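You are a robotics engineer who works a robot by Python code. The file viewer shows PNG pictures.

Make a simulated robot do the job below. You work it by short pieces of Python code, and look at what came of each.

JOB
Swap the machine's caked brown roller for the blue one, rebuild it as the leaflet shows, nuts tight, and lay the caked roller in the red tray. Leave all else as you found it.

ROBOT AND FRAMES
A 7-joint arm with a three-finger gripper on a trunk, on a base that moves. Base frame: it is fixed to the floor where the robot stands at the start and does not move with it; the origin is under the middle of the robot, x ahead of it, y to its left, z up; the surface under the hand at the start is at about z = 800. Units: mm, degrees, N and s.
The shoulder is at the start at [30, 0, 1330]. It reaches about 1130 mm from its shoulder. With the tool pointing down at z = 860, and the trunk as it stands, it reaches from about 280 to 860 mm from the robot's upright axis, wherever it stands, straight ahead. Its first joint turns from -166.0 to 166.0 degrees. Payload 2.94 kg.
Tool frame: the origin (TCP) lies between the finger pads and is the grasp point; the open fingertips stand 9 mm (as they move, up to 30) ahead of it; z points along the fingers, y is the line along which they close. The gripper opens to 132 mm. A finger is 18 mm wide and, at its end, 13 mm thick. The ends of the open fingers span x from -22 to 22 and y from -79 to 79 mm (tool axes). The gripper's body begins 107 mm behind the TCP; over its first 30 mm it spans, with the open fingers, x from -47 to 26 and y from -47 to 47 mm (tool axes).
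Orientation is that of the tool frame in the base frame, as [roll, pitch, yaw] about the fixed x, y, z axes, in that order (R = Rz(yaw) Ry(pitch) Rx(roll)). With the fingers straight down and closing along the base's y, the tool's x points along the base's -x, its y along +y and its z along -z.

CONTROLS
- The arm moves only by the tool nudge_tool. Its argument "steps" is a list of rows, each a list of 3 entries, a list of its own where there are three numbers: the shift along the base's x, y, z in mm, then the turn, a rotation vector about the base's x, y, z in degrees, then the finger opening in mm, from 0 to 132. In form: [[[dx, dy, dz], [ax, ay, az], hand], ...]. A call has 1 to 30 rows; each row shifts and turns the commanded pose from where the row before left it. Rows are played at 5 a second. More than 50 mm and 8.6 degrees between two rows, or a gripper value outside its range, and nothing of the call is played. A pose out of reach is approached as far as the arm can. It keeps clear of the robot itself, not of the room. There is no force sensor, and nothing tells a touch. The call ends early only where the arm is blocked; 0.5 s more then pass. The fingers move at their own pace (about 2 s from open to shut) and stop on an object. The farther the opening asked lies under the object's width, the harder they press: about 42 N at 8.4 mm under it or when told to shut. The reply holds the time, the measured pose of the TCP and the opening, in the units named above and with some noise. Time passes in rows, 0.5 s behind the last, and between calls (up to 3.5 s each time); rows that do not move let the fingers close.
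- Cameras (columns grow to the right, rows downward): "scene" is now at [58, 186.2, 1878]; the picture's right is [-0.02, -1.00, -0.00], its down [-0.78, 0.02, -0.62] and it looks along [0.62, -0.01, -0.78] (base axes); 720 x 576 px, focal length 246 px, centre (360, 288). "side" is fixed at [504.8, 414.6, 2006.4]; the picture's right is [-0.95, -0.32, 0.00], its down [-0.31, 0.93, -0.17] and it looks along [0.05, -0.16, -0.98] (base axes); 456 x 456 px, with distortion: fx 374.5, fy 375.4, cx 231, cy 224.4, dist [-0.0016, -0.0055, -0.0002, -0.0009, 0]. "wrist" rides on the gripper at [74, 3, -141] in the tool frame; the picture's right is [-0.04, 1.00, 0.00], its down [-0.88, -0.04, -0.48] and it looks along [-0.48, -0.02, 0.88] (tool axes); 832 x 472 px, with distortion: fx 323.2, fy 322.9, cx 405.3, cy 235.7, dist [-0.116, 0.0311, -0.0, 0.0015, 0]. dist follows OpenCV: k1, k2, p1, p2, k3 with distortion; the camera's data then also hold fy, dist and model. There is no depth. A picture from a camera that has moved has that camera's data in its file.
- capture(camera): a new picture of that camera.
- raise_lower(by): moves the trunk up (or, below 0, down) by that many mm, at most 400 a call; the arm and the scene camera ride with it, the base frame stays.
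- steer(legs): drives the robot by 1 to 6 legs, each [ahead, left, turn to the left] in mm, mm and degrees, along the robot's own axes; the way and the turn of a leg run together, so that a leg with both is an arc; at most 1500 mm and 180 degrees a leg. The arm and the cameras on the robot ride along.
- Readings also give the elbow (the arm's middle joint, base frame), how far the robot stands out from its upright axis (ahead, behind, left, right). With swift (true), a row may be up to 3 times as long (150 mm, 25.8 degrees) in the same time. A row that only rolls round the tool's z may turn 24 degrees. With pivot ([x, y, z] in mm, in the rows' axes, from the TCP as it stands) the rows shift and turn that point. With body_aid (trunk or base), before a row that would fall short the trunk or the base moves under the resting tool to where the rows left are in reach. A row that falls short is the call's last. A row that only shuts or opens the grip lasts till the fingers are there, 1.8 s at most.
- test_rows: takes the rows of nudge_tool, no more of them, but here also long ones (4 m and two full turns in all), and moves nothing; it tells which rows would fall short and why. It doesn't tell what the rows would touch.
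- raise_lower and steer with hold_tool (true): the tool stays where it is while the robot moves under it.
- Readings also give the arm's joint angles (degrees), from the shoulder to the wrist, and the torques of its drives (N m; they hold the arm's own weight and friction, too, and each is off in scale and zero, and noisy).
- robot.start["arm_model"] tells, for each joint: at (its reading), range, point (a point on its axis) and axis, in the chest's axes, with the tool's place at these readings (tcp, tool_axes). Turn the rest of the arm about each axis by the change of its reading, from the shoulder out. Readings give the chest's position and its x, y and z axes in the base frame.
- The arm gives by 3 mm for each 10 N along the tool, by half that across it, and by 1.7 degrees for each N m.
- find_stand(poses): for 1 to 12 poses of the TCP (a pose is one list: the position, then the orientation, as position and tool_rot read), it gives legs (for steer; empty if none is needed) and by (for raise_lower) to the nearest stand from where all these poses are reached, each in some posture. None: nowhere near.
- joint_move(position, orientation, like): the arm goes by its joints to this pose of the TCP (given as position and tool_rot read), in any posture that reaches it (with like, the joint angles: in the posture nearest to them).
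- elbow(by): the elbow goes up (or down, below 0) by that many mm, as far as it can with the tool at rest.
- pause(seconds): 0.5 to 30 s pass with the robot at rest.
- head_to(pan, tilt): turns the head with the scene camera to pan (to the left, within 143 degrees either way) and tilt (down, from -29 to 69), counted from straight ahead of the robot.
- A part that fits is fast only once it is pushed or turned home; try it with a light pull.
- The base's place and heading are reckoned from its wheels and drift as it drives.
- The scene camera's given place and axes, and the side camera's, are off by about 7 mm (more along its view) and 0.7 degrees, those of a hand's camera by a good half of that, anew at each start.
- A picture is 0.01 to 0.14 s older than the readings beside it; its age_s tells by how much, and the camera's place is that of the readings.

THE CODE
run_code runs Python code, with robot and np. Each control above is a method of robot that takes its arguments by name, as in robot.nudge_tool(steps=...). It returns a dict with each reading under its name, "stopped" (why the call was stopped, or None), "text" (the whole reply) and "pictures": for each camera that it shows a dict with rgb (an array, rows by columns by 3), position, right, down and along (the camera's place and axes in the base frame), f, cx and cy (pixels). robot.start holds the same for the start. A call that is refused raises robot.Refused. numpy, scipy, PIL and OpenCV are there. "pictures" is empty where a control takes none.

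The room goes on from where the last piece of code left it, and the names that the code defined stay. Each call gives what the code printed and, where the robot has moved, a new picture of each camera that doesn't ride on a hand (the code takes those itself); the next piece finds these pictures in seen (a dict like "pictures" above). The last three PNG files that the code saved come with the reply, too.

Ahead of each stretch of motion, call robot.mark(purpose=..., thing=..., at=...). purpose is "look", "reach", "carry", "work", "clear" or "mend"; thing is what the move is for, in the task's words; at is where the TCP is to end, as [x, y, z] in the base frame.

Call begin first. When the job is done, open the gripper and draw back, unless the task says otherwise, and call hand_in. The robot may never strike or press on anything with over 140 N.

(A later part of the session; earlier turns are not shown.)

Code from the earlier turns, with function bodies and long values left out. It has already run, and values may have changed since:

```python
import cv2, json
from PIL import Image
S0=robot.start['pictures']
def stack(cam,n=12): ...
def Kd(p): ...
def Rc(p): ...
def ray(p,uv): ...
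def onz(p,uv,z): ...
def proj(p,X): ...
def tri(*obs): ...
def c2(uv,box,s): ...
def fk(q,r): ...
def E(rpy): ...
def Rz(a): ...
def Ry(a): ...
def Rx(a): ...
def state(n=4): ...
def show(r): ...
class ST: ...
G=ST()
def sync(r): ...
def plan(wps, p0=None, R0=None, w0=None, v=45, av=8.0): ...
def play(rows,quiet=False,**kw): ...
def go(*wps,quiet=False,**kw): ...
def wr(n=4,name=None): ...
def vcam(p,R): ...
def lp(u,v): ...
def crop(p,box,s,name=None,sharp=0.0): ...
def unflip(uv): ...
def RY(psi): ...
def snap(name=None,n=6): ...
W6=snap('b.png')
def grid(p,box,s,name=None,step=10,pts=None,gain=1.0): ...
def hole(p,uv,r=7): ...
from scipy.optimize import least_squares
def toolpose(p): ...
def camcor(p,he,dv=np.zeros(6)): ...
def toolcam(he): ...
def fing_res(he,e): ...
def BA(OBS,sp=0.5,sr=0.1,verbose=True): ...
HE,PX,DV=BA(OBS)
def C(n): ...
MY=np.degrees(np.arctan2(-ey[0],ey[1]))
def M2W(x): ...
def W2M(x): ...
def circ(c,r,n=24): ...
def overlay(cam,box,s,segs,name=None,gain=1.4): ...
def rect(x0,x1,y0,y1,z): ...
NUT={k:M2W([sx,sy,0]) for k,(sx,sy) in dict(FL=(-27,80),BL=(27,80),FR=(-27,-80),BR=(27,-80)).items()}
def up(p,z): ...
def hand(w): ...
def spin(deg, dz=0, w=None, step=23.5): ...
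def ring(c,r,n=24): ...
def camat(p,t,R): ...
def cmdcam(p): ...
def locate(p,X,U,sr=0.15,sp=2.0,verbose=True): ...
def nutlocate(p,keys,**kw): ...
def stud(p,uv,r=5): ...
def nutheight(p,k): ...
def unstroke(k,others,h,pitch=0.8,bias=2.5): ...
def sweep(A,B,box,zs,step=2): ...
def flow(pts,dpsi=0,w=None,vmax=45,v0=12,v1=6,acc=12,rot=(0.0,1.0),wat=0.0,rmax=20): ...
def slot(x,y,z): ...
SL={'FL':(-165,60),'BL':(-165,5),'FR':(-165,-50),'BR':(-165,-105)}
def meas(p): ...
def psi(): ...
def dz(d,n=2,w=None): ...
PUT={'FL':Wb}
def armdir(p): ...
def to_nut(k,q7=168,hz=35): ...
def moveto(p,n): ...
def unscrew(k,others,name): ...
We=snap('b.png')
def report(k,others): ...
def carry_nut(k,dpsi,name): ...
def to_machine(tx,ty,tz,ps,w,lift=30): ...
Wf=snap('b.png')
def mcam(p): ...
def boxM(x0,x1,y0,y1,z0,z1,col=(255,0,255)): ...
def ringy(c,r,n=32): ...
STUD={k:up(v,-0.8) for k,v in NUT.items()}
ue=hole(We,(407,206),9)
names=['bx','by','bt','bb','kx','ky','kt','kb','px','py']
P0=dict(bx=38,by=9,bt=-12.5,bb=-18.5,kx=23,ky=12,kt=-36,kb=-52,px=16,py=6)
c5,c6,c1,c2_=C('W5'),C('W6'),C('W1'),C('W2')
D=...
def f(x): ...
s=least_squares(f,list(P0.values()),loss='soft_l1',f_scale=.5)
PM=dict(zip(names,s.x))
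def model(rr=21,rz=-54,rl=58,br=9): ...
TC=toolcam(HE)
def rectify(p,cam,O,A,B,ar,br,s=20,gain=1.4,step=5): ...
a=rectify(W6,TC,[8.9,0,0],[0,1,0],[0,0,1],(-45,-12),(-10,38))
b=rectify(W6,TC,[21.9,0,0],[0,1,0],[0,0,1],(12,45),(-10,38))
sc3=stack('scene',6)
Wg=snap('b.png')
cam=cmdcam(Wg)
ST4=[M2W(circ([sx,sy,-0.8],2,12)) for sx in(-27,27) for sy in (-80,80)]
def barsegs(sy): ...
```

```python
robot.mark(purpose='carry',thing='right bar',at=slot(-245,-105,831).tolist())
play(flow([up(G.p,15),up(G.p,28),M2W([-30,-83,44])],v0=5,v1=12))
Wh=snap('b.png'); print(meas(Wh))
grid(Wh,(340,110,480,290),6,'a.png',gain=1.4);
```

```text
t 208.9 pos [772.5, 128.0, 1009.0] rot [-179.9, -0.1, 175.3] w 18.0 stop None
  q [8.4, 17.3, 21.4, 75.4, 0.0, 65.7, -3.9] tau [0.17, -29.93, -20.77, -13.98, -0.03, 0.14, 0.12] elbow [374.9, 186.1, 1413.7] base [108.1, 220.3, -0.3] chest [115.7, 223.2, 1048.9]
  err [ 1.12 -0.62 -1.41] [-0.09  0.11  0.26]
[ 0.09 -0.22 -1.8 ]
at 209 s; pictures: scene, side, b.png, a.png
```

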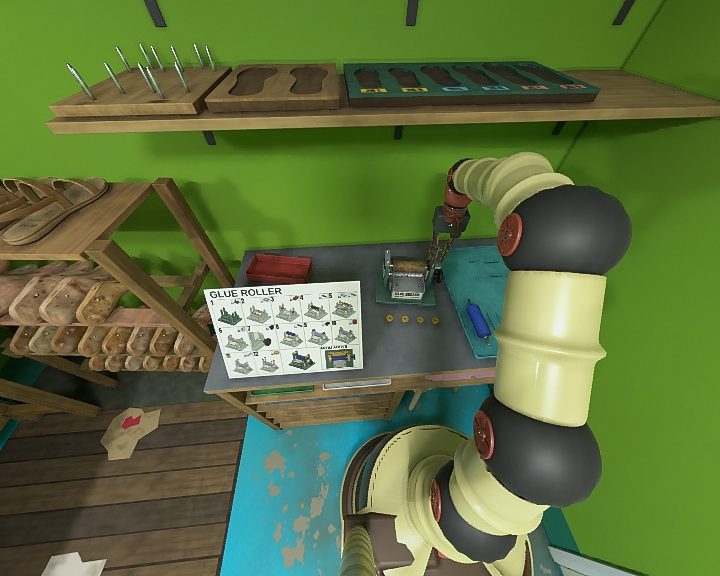

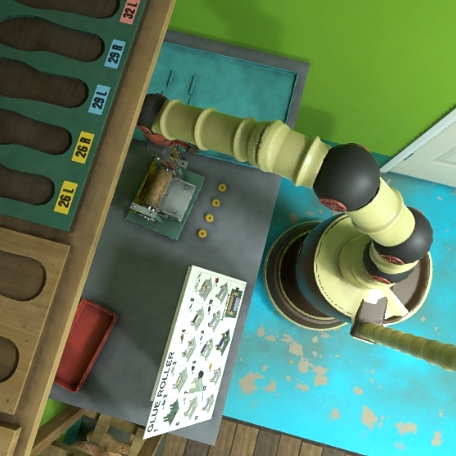

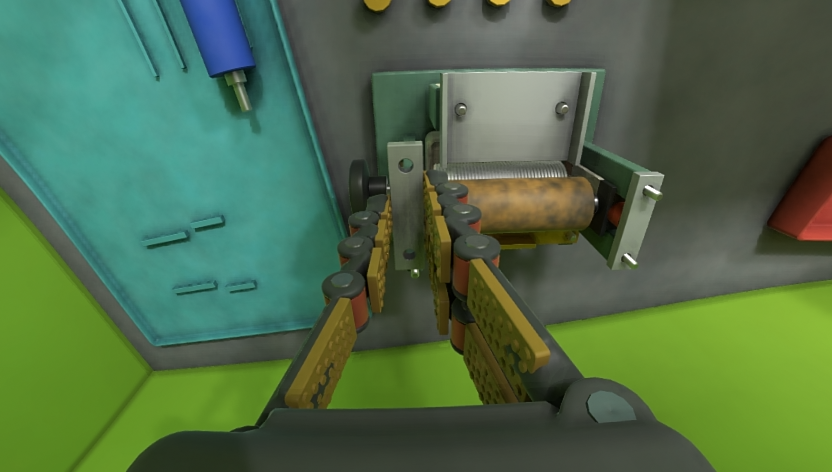

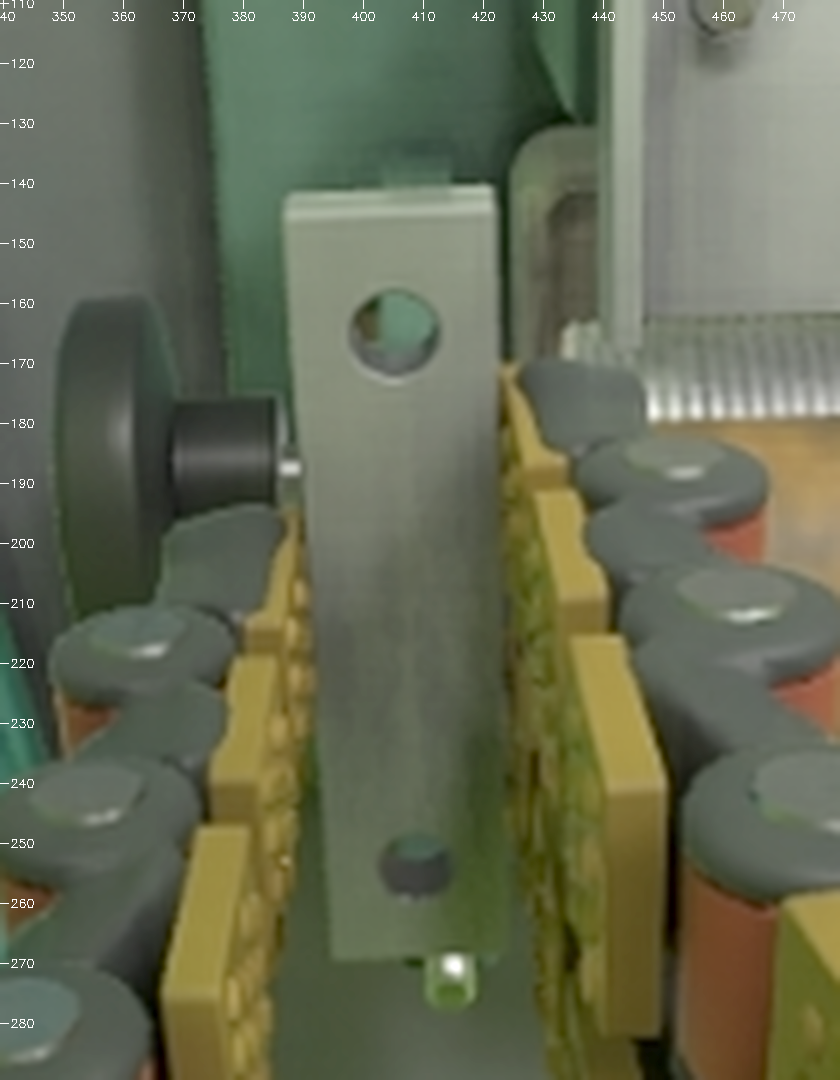

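```python
sc3=stack('scene',6); grid(sc3,(405,230,465,290),16,'b.png',gain=1.4);
```

```text
at 209 s; pictures: b.png
```

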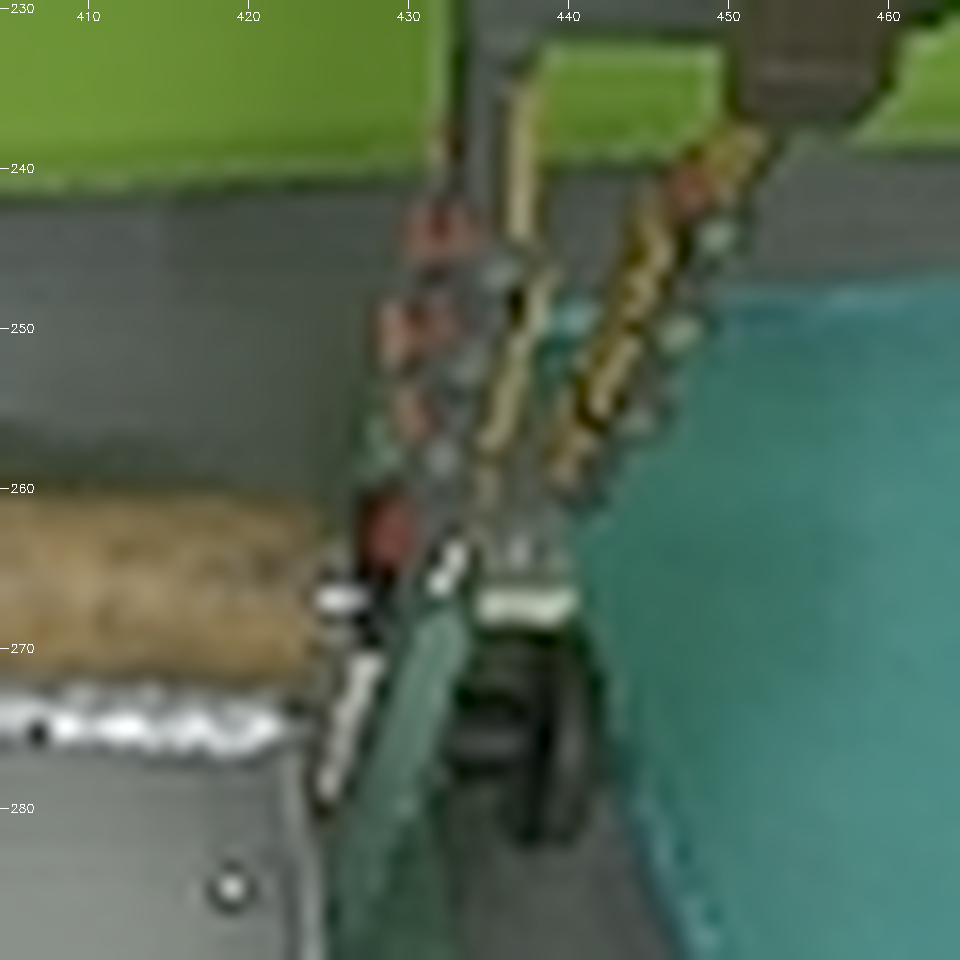

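```python
SL.update(barR=(-245,-105),barL=(-245,60),blkR=(-245,-50),blkL=(-245,5))
def setdown(key,zt,pre,w,dpsi=0,rot=(0.1,1),v0=12):
    tgt=slot(*SL[key],zt+5)
    play(flow(pre+[up(tgt,35),tgt],dpsi=dpsi,rot=rot,v0=v0,v1=5),quiet=True); p=snap(n=2); e=meas(p); print('pre',e); PUT[key+'0']=p
    G.p=G.p+[0,0,e[2]*.8]
    play(dz(zt-G.p[2],2)+dz(0,1)+hand(w))
    p=snap(); PUT[key]=p; print(meas(p)); return p
setdown('barR',830.5,[slot(-100,-92,995),slot(-200,-103,930)],30)
Image.fromarray(np.hstack([grid(p,(350,120,470,290),6,gain=1.4) for p in (PUT['barR0'],PUT['barR'])])).save('a.png')
robot.mark(purpose='reach',thing='left bar',at=M2W([0,80,11]).tolist())
to_machine(0,80,35,MY,30)
Wi=snap('b.png'); print(meas(Wi))
overlay(mcam(Wi),(110,90,470,270),5,ST4+barsegs(80),'c.png');
```

```text
pre [ 0.49  0.09 -0.08]
t 213.0 pos [556.3, 125.4, 830.2] rot [-179.9, -0.1, 175.3] w 30.3 stop None
  q [13.1, -2.1, 40.2, 108.6, 0.0, 33.1, -8.5] tau [0.47, -18.21, -16.12, -9.06, -0.01, 0.1, 0.02] elbow [300.1, 184.7, 1423.0] base [108.1, 220.3, -0.3] chest [113.9, 221.4, 1049.2]
  err [ 1.02  0.11 -0.3 ] [-0.09  0.11  0.26]
[ 0.65  0.42 -0.08]
t 216.0 pos [817.1, 288.0, 1002.4] rot [-179.8, 0.0, 175.3] w 30.0 stop None
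  q [-5.7, 23.9, 19.2, 68.7, -0.2, 67.9, 10.3] tau [-0.68, -32.32, -20.55, -13.67, -0.07, -0.12, 0.08] elbow [413.2, 248.8, 1389.4] base [108.1, 220.3, -0.3] chest [116.8, 223.1, 1049.2]
  err [ 1.74 -0.42  0.99] [-0.2   0.02  0.26]
[1.25 0.25 0.15]
at 216 s; pictures: scene, side, a.png, b.png, c.png
```

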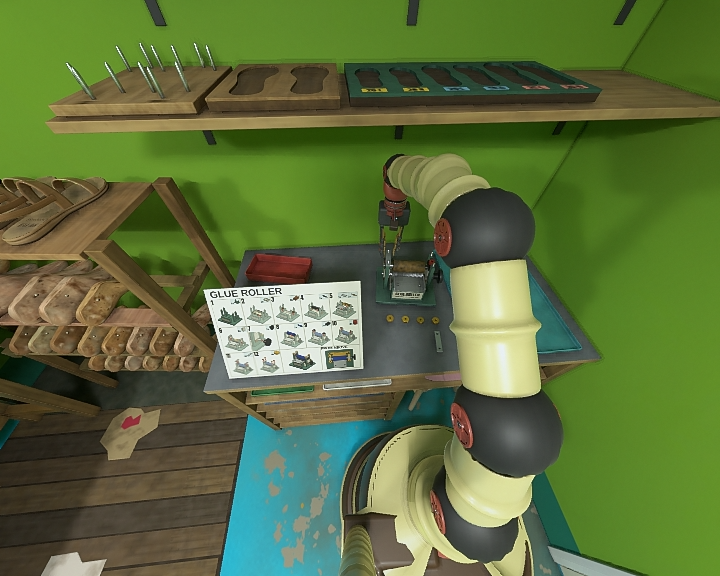

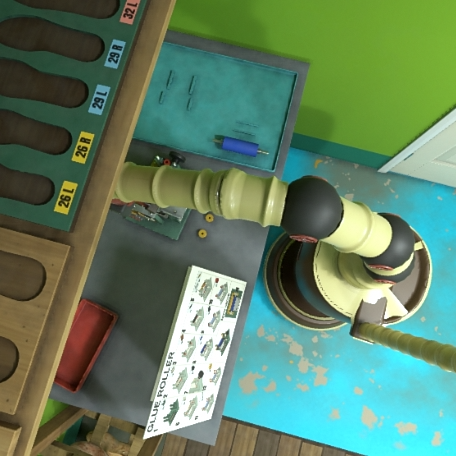

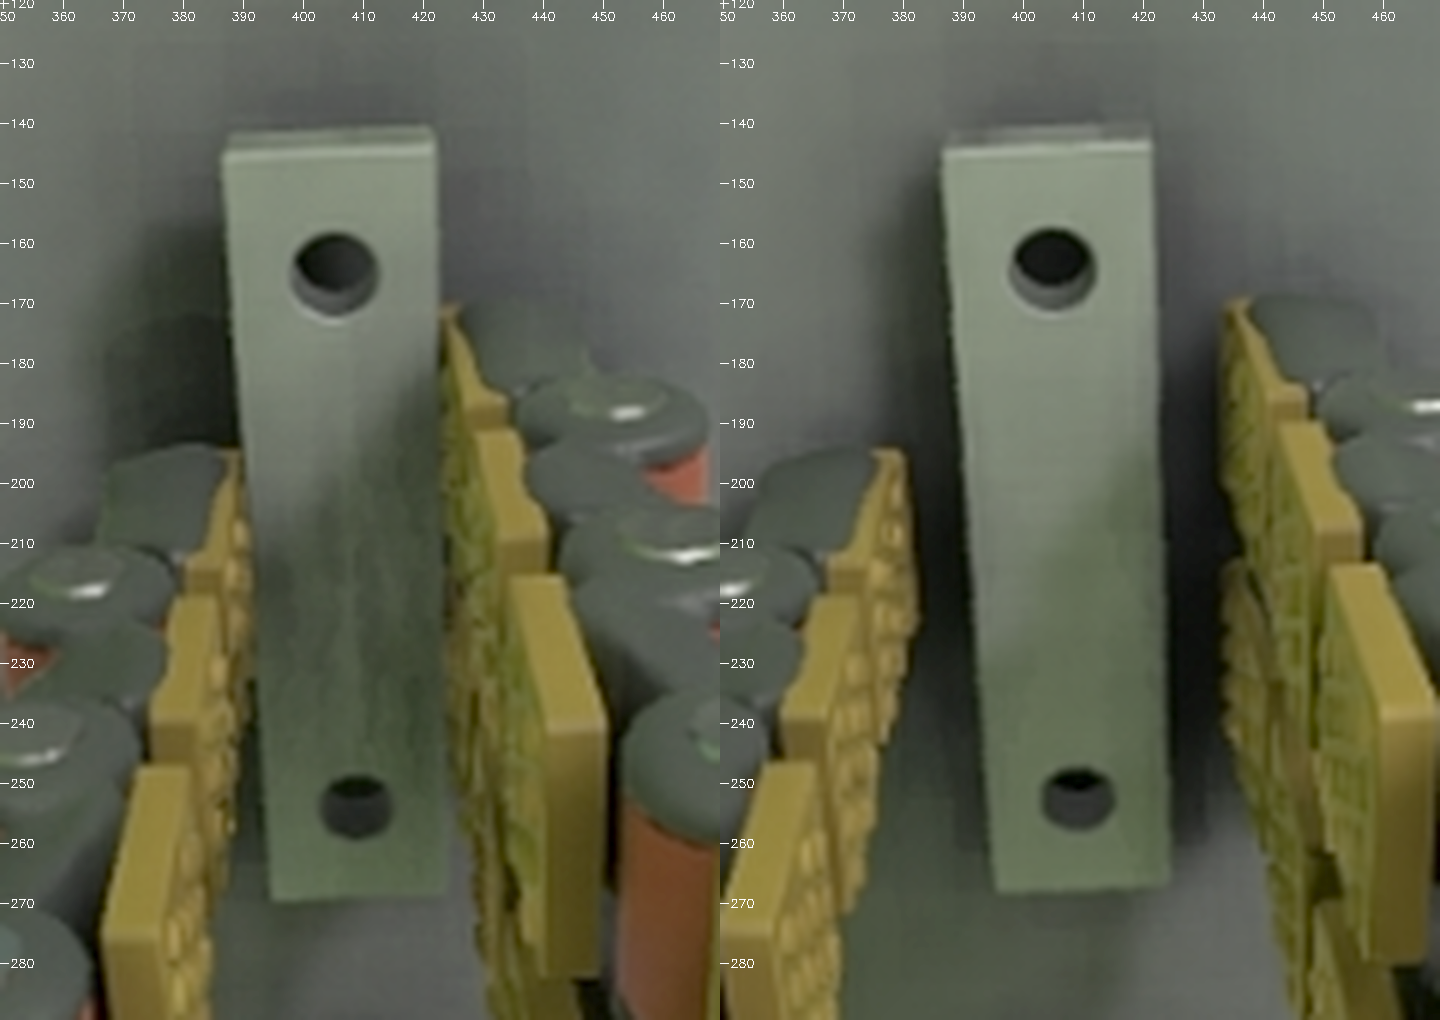

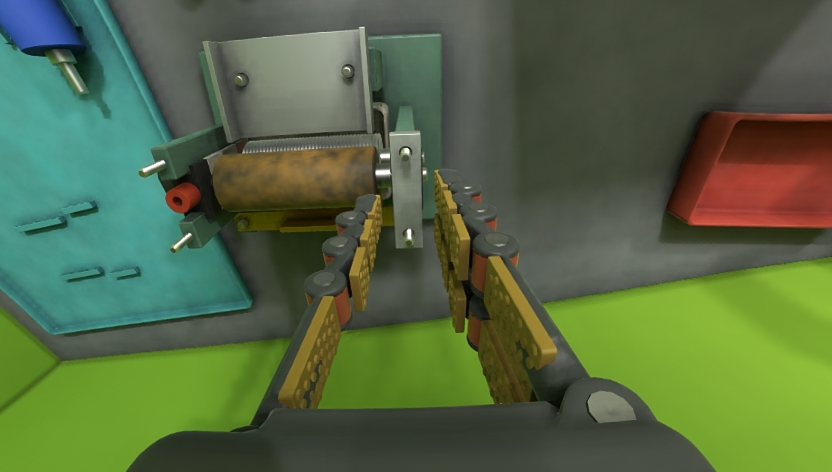

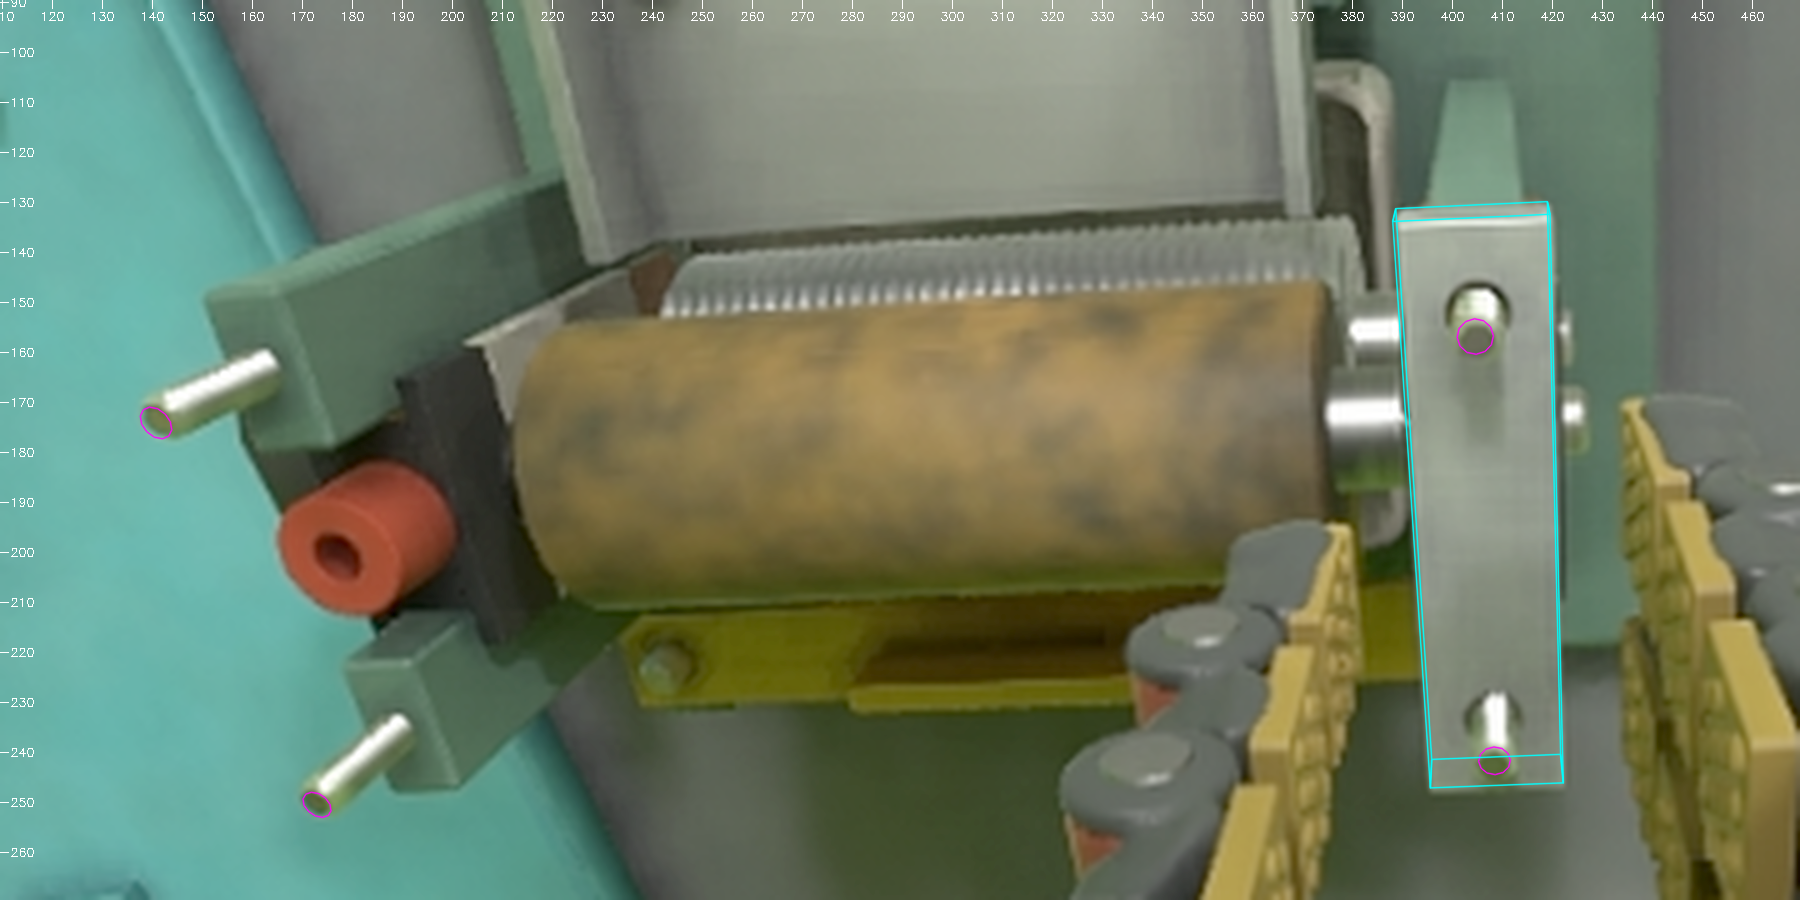

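```python
def tiles(p,cam,X,r=9,s=20,rad=2,name='a.png',gain=1.4,per=4):
    T=[]
    for x in X:
        u=proj(cam,x)[0]; cx,cy=int(round(u[0])),int(round(u[1])); box=(cx-r,cy-r,cx+r+1,cy+r+1)
        c=grid(p,box,s,step=5,gain=gain)
        U=(proj(cam,circ(x,rad,12))-box[:2]+.5)*s
        for q in U: cv2.circle(c,(int(q[0]),int(q[1])),2,(255,0,255),-1)
        T.append(c); print(u)
    while len(T)%per and len(T)>per: T.append(np.zeros_like(T[0]))
    Image.fromarray(np.vstack([np.hstack(T[i:i+per]) for i in range(0,len(T),per)])).save(name)
from scipy.ndimage import map_coordinates, gaussian_filter
def studfit(p,cam,x,srch=3.0):
    # best image shift for the rim of the flat tip (r 2) and of the chamfer's foot (r 3)
    im=p['rgb'].astype(float); c=proj(cam,x)[0]
    rin=proj(cam,circ(x,1.3,20))-c; rout=proj(cam,circ(up(x,-.4),2.5,20))-c; r0=proj(cam,circ(x,0.6,8))-c
    best=None
    g=np.arange(-srch,srch+.01,.15); DU=np.stack(np.meshgrid(g,g),-1).reshape(-1,2)
    def S(R): 
        Q=c+DU[:,None]+R[None]; return np.stack([map_coordinates(im[...,k],[Q[...,1],Q[...,0]],order=1) for k in range(3)],-1)
    a,b,z=S(rin),S(rout),S(r0); m=z.mean(1,keepdims=True)
    sc_=np.sqrt(np.minimum(np.linalg.norm(b-m,axis=2),60)).mean(1)-1.2*np.sqrt(np.linalg.norm(a-m,axis=2)+2).mean(1)
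    i=np.argmax(sc_); return c+DU[i],sc_[i]
K4=('FR','BR','FL','BL')
for p in (Wf,Wi): print([studfit(p,mcam(p),STUD[k]) for k in K4])
tiles(Wi,mcam(Wi),[STUD[k] for k in K4])
```

```text
[(array([404.17, 158.99]), np.float64(4.212493957263755)), (array([407.59, 243.47]), np.float64(3.3925264180954966)), (array([677.73, 153.77]), np.float64(2.169607958589985)), (array([649.9 , 234.57]), np.float64(3.193713127776816))]
[(array([141.21, 173.7 ]), np.float64(3.0363018302035893)), (array([172.66, 250.37]), np.float64(2.7216006118426694)), (array([405.36, 158.08]), np.float64(4.212177100902066)), (array([408.15, 242.77]), np.float64(3.8901780794405822))]
[140.61 174.  ]
[172.81 250.37]
[404.46 156.73]
[408.3  241.57]
at 216 s; pictures: a.png
```

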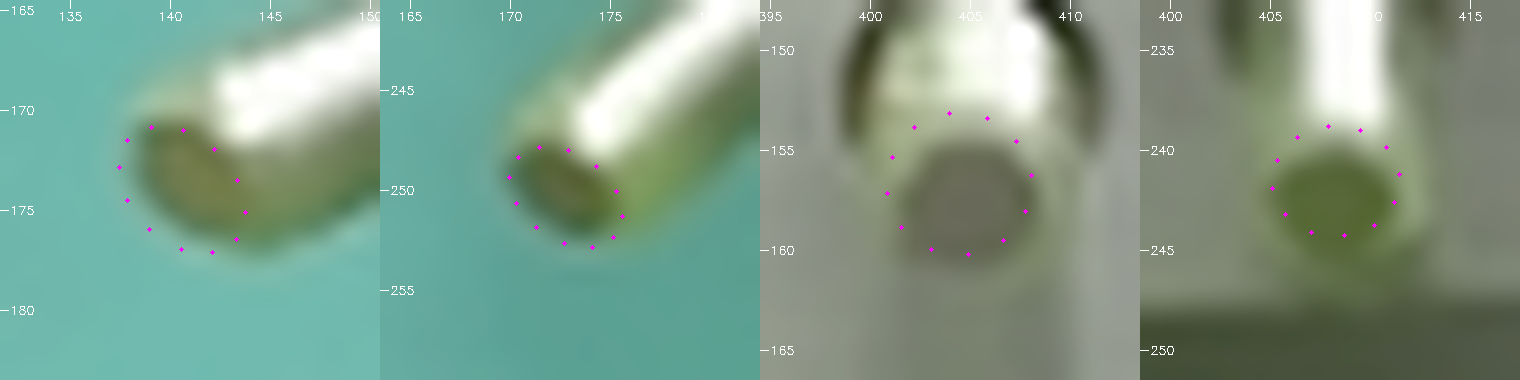

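```python
def studloc(p,keys=K4,cam=None,extra=None,**kw):
    cam=cam or mcam(p); X=[];U=[]
    for k in keys:
        u,s_=studfit(p,cam,STUD[k]); X.append(STUD[k]); U.append(u)
    if extra:
        for x,u in extra: X.append(x);U.append(u)
    return locate(p,X,U,**kw)
studloc(Wi)
x=locate(Wi,[STUD[k] for k in K4],[(141.0,173.3),(173.0,250.0),(405.1,157.7),(408.3,242.6)])
G.p=G.p+x[:3]; G.R=Rz(0.15)*G.R
rows=plan([(M2W([0,80,11]),RY(MY),30,8.5)])
play(rows+hand(8),quiet=True)
Wj=snap(); print(meas(Wj),G.r['gripper_width']); studloc(Wj)
assert 16<G.r['gripper_width']<19.5
robot.mark(purpose='carry',thing='left bar',at=slot(*SL['barL'],830).tolist())
setdown('barL',830,[up(G.p,15),up(G.p,28),M2W([-35,78,45]),slot(-120,70,1000),slot(-205,62,930)],30,v0=5)
Image.fromarray(np.hstack([grid(p,(350,120,470,290),6,gain=1.4) for p in (PUT['barL0'],PUT['barL'])])).save('a.png')
```

```text
actual-cmd [ 0.55  0.15  0.   -0.04  0.06  0.28] sd [0.2  0.15 0.39] res px [-0.15  0.16  0.16 -0.05 -0.25 -0.03  0.3  -0.07]
actual-cmd [ 0.76  0.19 -0.05 -0.12  0.02  0.26] sd [0.2  0.15 0.39] res px [ 0.05  0.25 -0.13 -0.01 -0.06 -0.04  0.13 -0.2 ]
[ 0.35 -1.45 -0.54] 17.9
actual-cmd [-0.93 -0.64  0.36 -0.    0.07  0.13] sd [0.18 0.11 0.35] res px [-0.2  -0.19  0.22  0.08 -0.45  0.22  0.52 -0.15]
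pre [ 1.06 -0.65  1.18]
t 223.0 pos [571.4, 291.3, 829.1] rot [-179.7, 0.0, 175.0] w 30.5 stop None
  q [-9.1, -1.0, 39.9, 107.5, -0.6, 33.5, 14.5] tau [0.53, -19.41, -16.72, -9.34, 0.11, 0.05, -0.03] elbow [305.8, 245.5, 1421.0] base [108.1, 220.3, -0.3] chest [115.2, 223.8, 1048.4]
  err [ 1.85  1.62 -0.9 ] [-0.3   0.03 -0.04]
[ 0.85  0.45 -1.2 ]
at 223 s; pictures: scene, side, a.png
```

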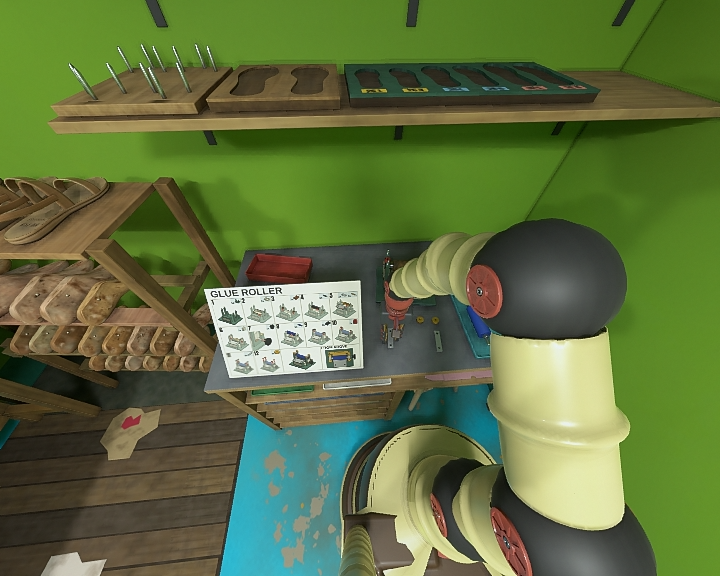

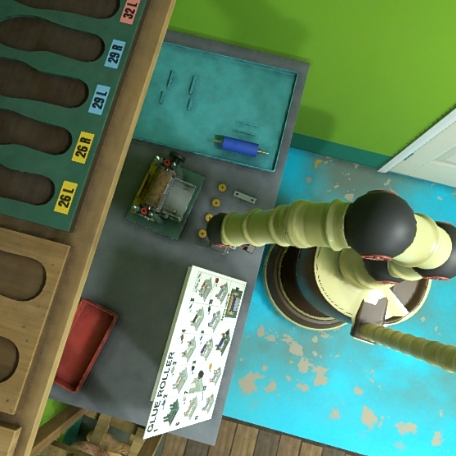

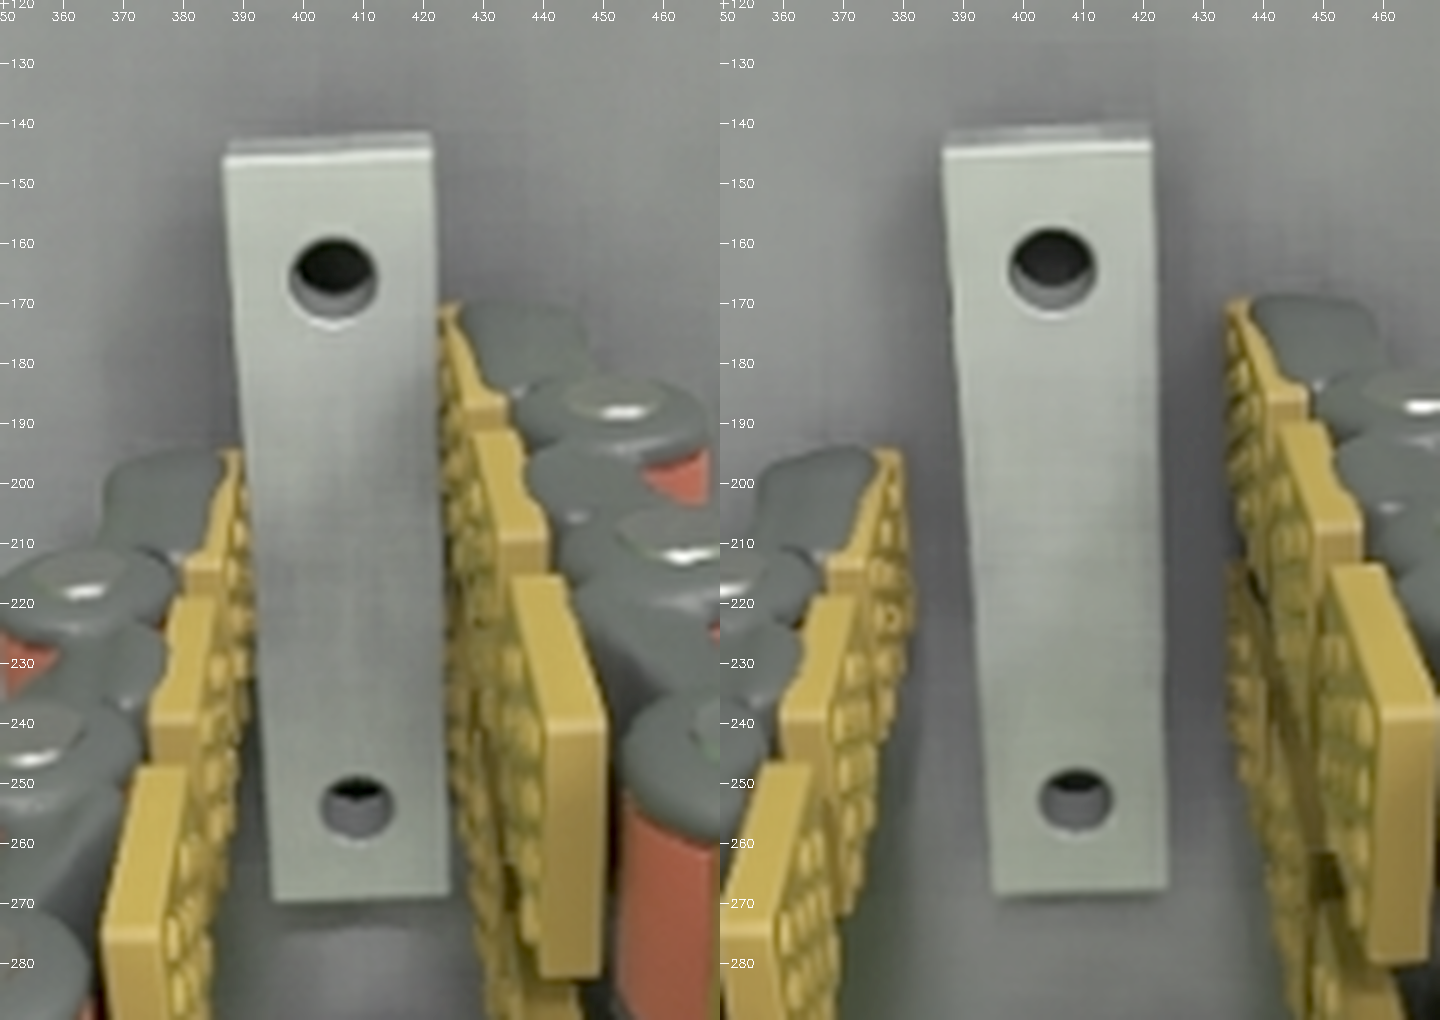

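```python
SL.update(blkL=(-235,5),blkR=(-235,-50),bufL=(-292,5),bufR=(-292,-50))
robot.mark(purpose='reach',thing='left red buffer',at=M2W([0,80,1]).tolist())
to_machine(0,80,33,MY,28)
Wk=snap('b.png'); print(meas(Wk)); studloc(Wk)
def posts(hw=6,x0=16,x1=36,z=-20.7): return [(rect(sx*x0,sx*x1,sy-hw,sy+hw,z),(255,255,255)) for sx in (-1,1) for sy in (-80,80)]
def bufsegs(r=8.7,z=-20.4): return [(M2W(circ([0,sy,z],r)),(255,255,0)) for sy in (-80,80)]+[(M2W(circ([0,sy,z],3.4)),(255,255,0)) for sy in (-80,80)]
def blksegs(): return [(rect(-20.7,20.7,sy-10.5,sy+10.5,-36.2),(0,255,255)) for sy in (-80,80)]
overlay(Wk['cam'],(355,120,455,260),9,ST4+posts()+bufsegs()+blksegs(),'a.png',gain=1.7)
overlay(Wk['cam'],(125,130,245,265),9,ST4+posts()+bufsegs()+blksegs(),'c.png',gain=1.7);
```

```text
t 225.8 pos [816.5, 287.3, 996.9] rot [-179.7, 0.0, 175.1] w 28.0 stop None
  q [-5.7, 23.9, 19.4, 68.8, -0.4, 67.5, 10.6] tau [0.82, -32.18, -20.48, -13.22, 0.01, 0.03, 0.08] elbow [413.0, 246.8, 1387.6] base [108.1, 220.3, -0.3] chest [117.0, 222.0, 1047.8]
  err [ 1.14 -1.12 -2.51] [-0.3   0.03  0.06]
[ 0.81 -1.01 -2.38]
actual-cmd [-0.   -0.75 -1.71 -0.13  0.1   0.11] sd [0.2  0.14 0.38] res px [-0.09  0.16 -0.06 -0.07 -0.07  0.33  0.2  -0.48]
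at 226 s; pictures: scene, side, b.png, a.png, c.png
```

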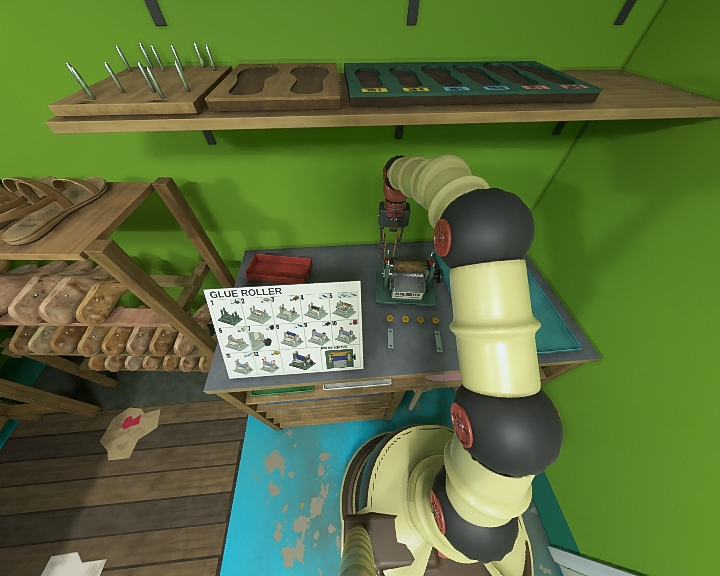

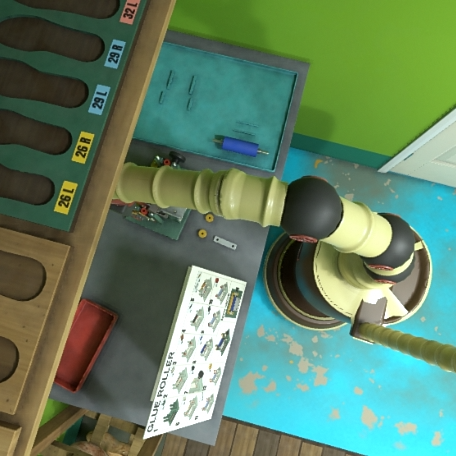

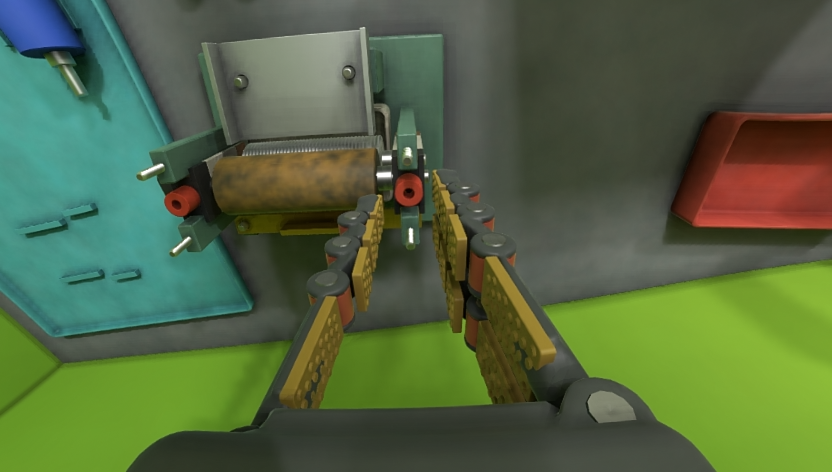

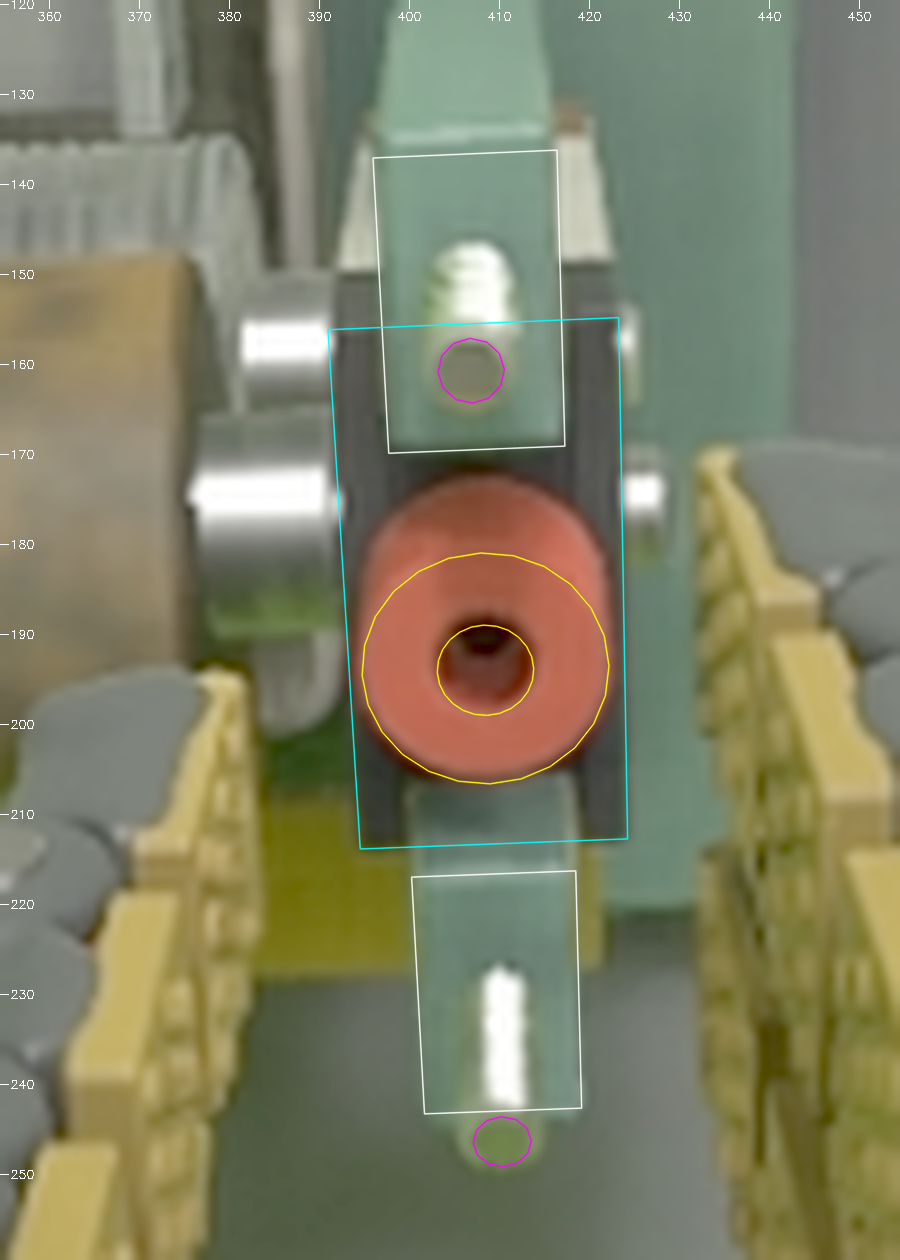

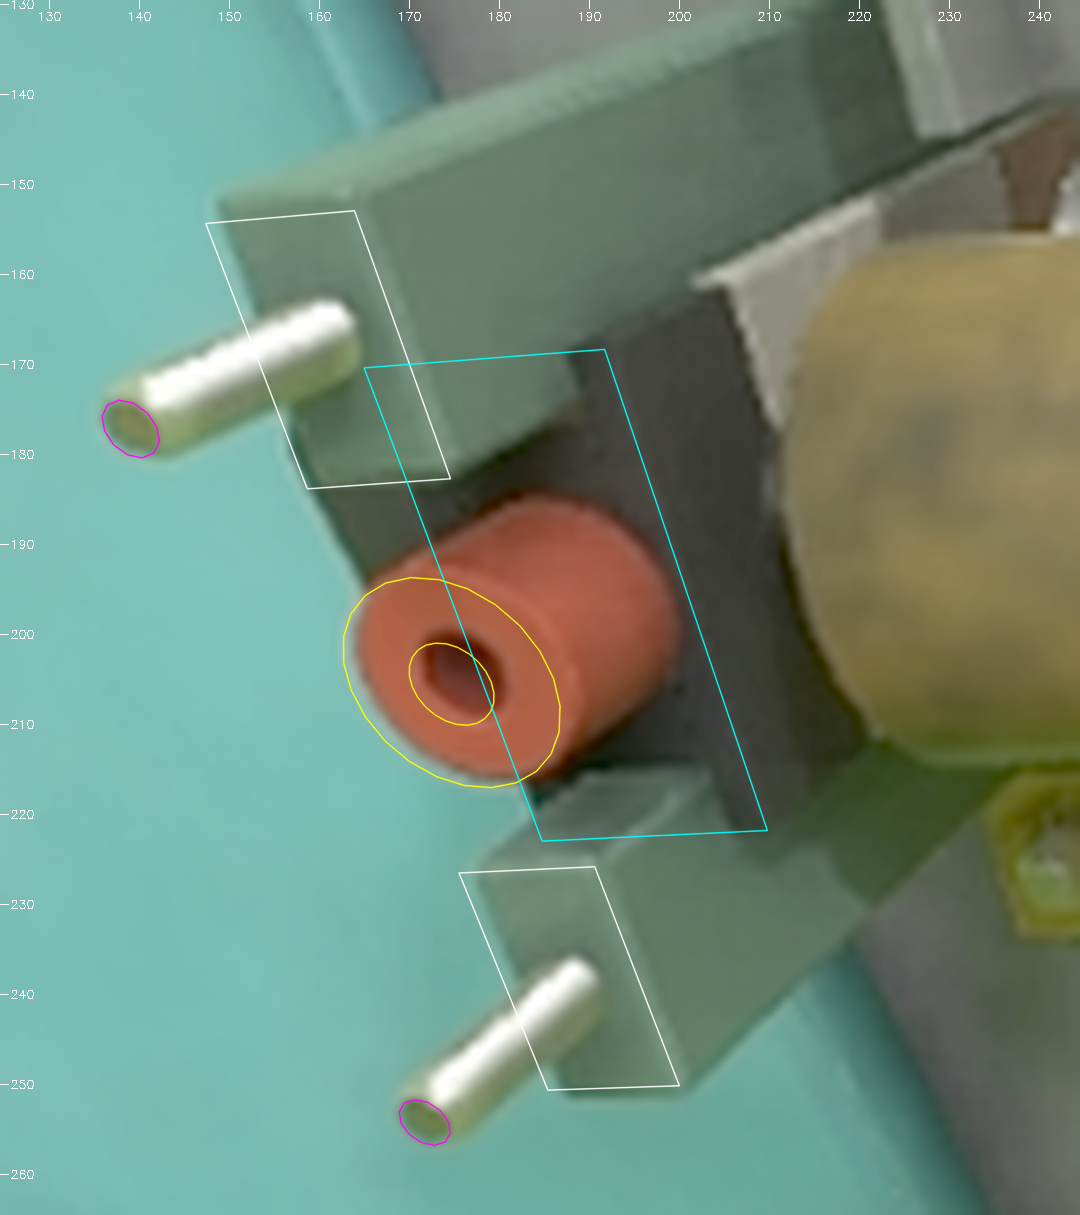

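```python
def redhole(p,uv,r=9):
    im=p['rgb'].astype(float); u,v=uv
    for it in range(4):
        x0,y0=int(round(u))-r,int(round(v))-r
        c=im[y0:y0+2*r+1,x0:x0+2*r+1,0]; yy,xx=np.mgrid[y0:y0+2*r+1,x0:x0+2*r+1]; d=np.hypot(xx-u,yy-v)
        ref=np.median(c[(d>r-2)&(d<=r)]); wgt=np.clip((ref*0.93-c)/(ref*0.15),0,1)*(d<=r-0.5)
        u,v=(wgt*xx).sum()/wgt.sum(),(wgt*yy).sum()/wgt.sum()
    return np.array([u,v])
G.p=G.p+Wk['dx'][:3]
play(plan([(M2W([0,79.7,0.5]),None,28,8.5)])+hand(10),quiet=True)
Wl=snap(); print(meas(Wl),G.r['gripper_width']); studloc(Wl)
assert 13<G.r['gripper_width']<19
robot.mark(purpose='carry',thing='left red buffer',at=slot(*SL['bufL'],834).tolist())
zt=798+36.2+0.5+Wl['dx'][2]-0.5; print(zt)
setdown('bufL',zt,[up(G.p,20),up(G.p,42),M2W([-30,76,52]),slot(-130,50,1000),slot(-250,12,930)],28,v0=5)
Image.fromarray(np.hstack([grid(p,(365,160,455,270),6,gain=1.4) for p in (Wl,PUT['bufL0'],PUT['bufL'])])).save('a.png')
```

```text
[ 0.66 -0.59  1.  ] 16.3
actual-cmd [-0.65  0.01  0.97 -0.26  0.17  0.1 ] sd [0.18 0.11 0.33] res px [-0.12  0.19 -0.14 -0.09 -0.07  0.45  0.31 -0.64]
835.1694251225214
pre [-1.12 -0.66  0.01]
t 232.6 pos [518.5, 238.5, 837.1] rot [-179.9, -0.1, 175.0] w 28.6 stop None
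  q [-2.5, -8.6, 41.4, 115.4, -0.1, 31.6, 7.4] tau [0.57, -15.37, -15.14, -8.83, 0.0, -0.06, 0.09] elbow [263.2, 227.0, 1437.4] base [108.1, 220.3, -0.3] chest [113.0, 222.8, 1047.8]
  err [ 0.53 -0.44  1.93] [-0.09  0.11 -0.04]
[-0.3  -0.78  1.48]
at 233 s; pictures: scene, side, a.png
```

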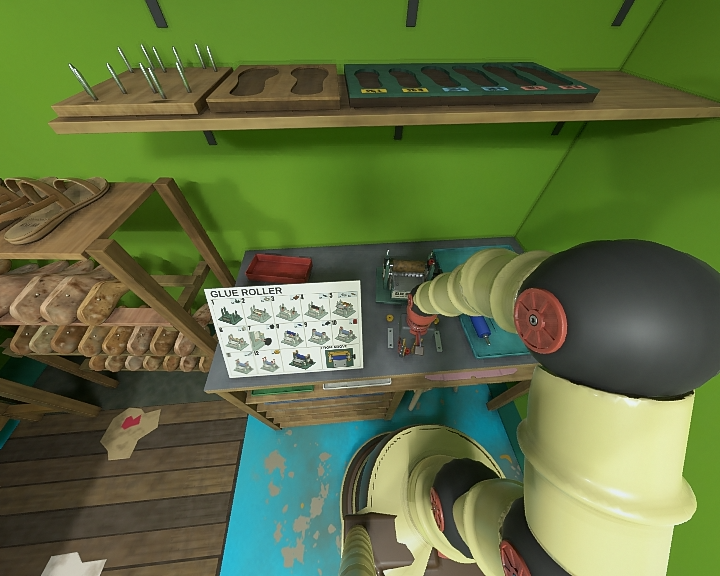

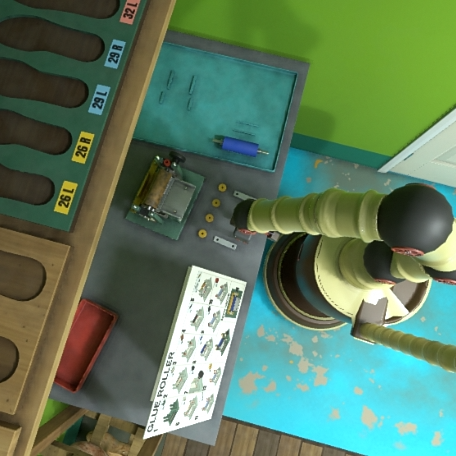

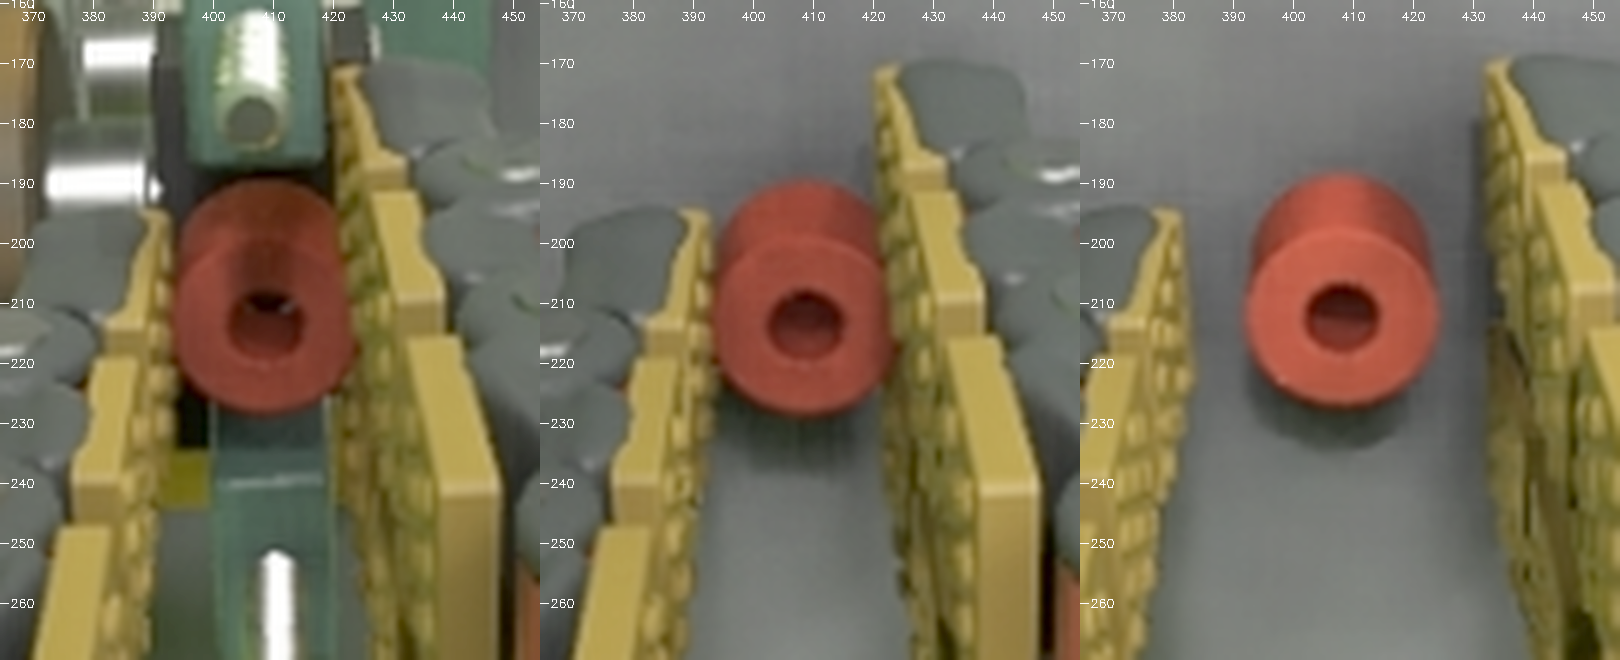

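```python
robot.mark(purpose='reach',thing='right red buffer',at=M2W([0,-80,1]).tolist())
to_machine(0,-80,33,MY,28)
Wm=snap('b.png'); print(meas(Wm)); studloc(Wm)
def posts(hw=5.7,x0=16,x1=37.3,z=-21.7): return [(rect(sx*x0,sx*x1,sy-hw,sy+hw,z),(255,255,255)) for sx in (-1,1) for sy in (-80,80)]
bufsegs.__defaults__=(8.7,-21.8)
overlay(Wm['cam'],(365,120,465,260),9,ST4+posts()+bufsegs()+blksegs(),'a.png',gain=1.7)
overlay(Wm['cam'],(580,115,700,250),9,ST4+posts()+blksegs(),'c.png',gain=2);
```

```text
t 236.2 pos [801.0, 129.1, 1000.0] rot [-179.6, 0.2, 175.1] w 28.6 stop None
  q [7.9, 22.0, 20.0, 70.9, -0.3, 66.5, -3.0] tau [-0.13, -30.6, -20.67, -14.37, -0.02, -0.12, 0.1] elbow [401.2, 184.0, 1394.4] base [108.1, 220.3, -0.3] chest [116.7, 222.1, 1049.3]
  err [-0.53  0.08  0.59] [-0.42 -0.16  0.06]
[-0.74  0.24  0.55]
actual-cmd [ 0.11  0.13 -1.09 -0.12  0.04  0.14] sd [0.2  0.15 0.37] res px [ 0.11  0.04 -0.09  0.17  0.08 -0.04 -0.12 -0.19]
at 236 s; pictures: scene, side, b.png, a.png, c.png
```

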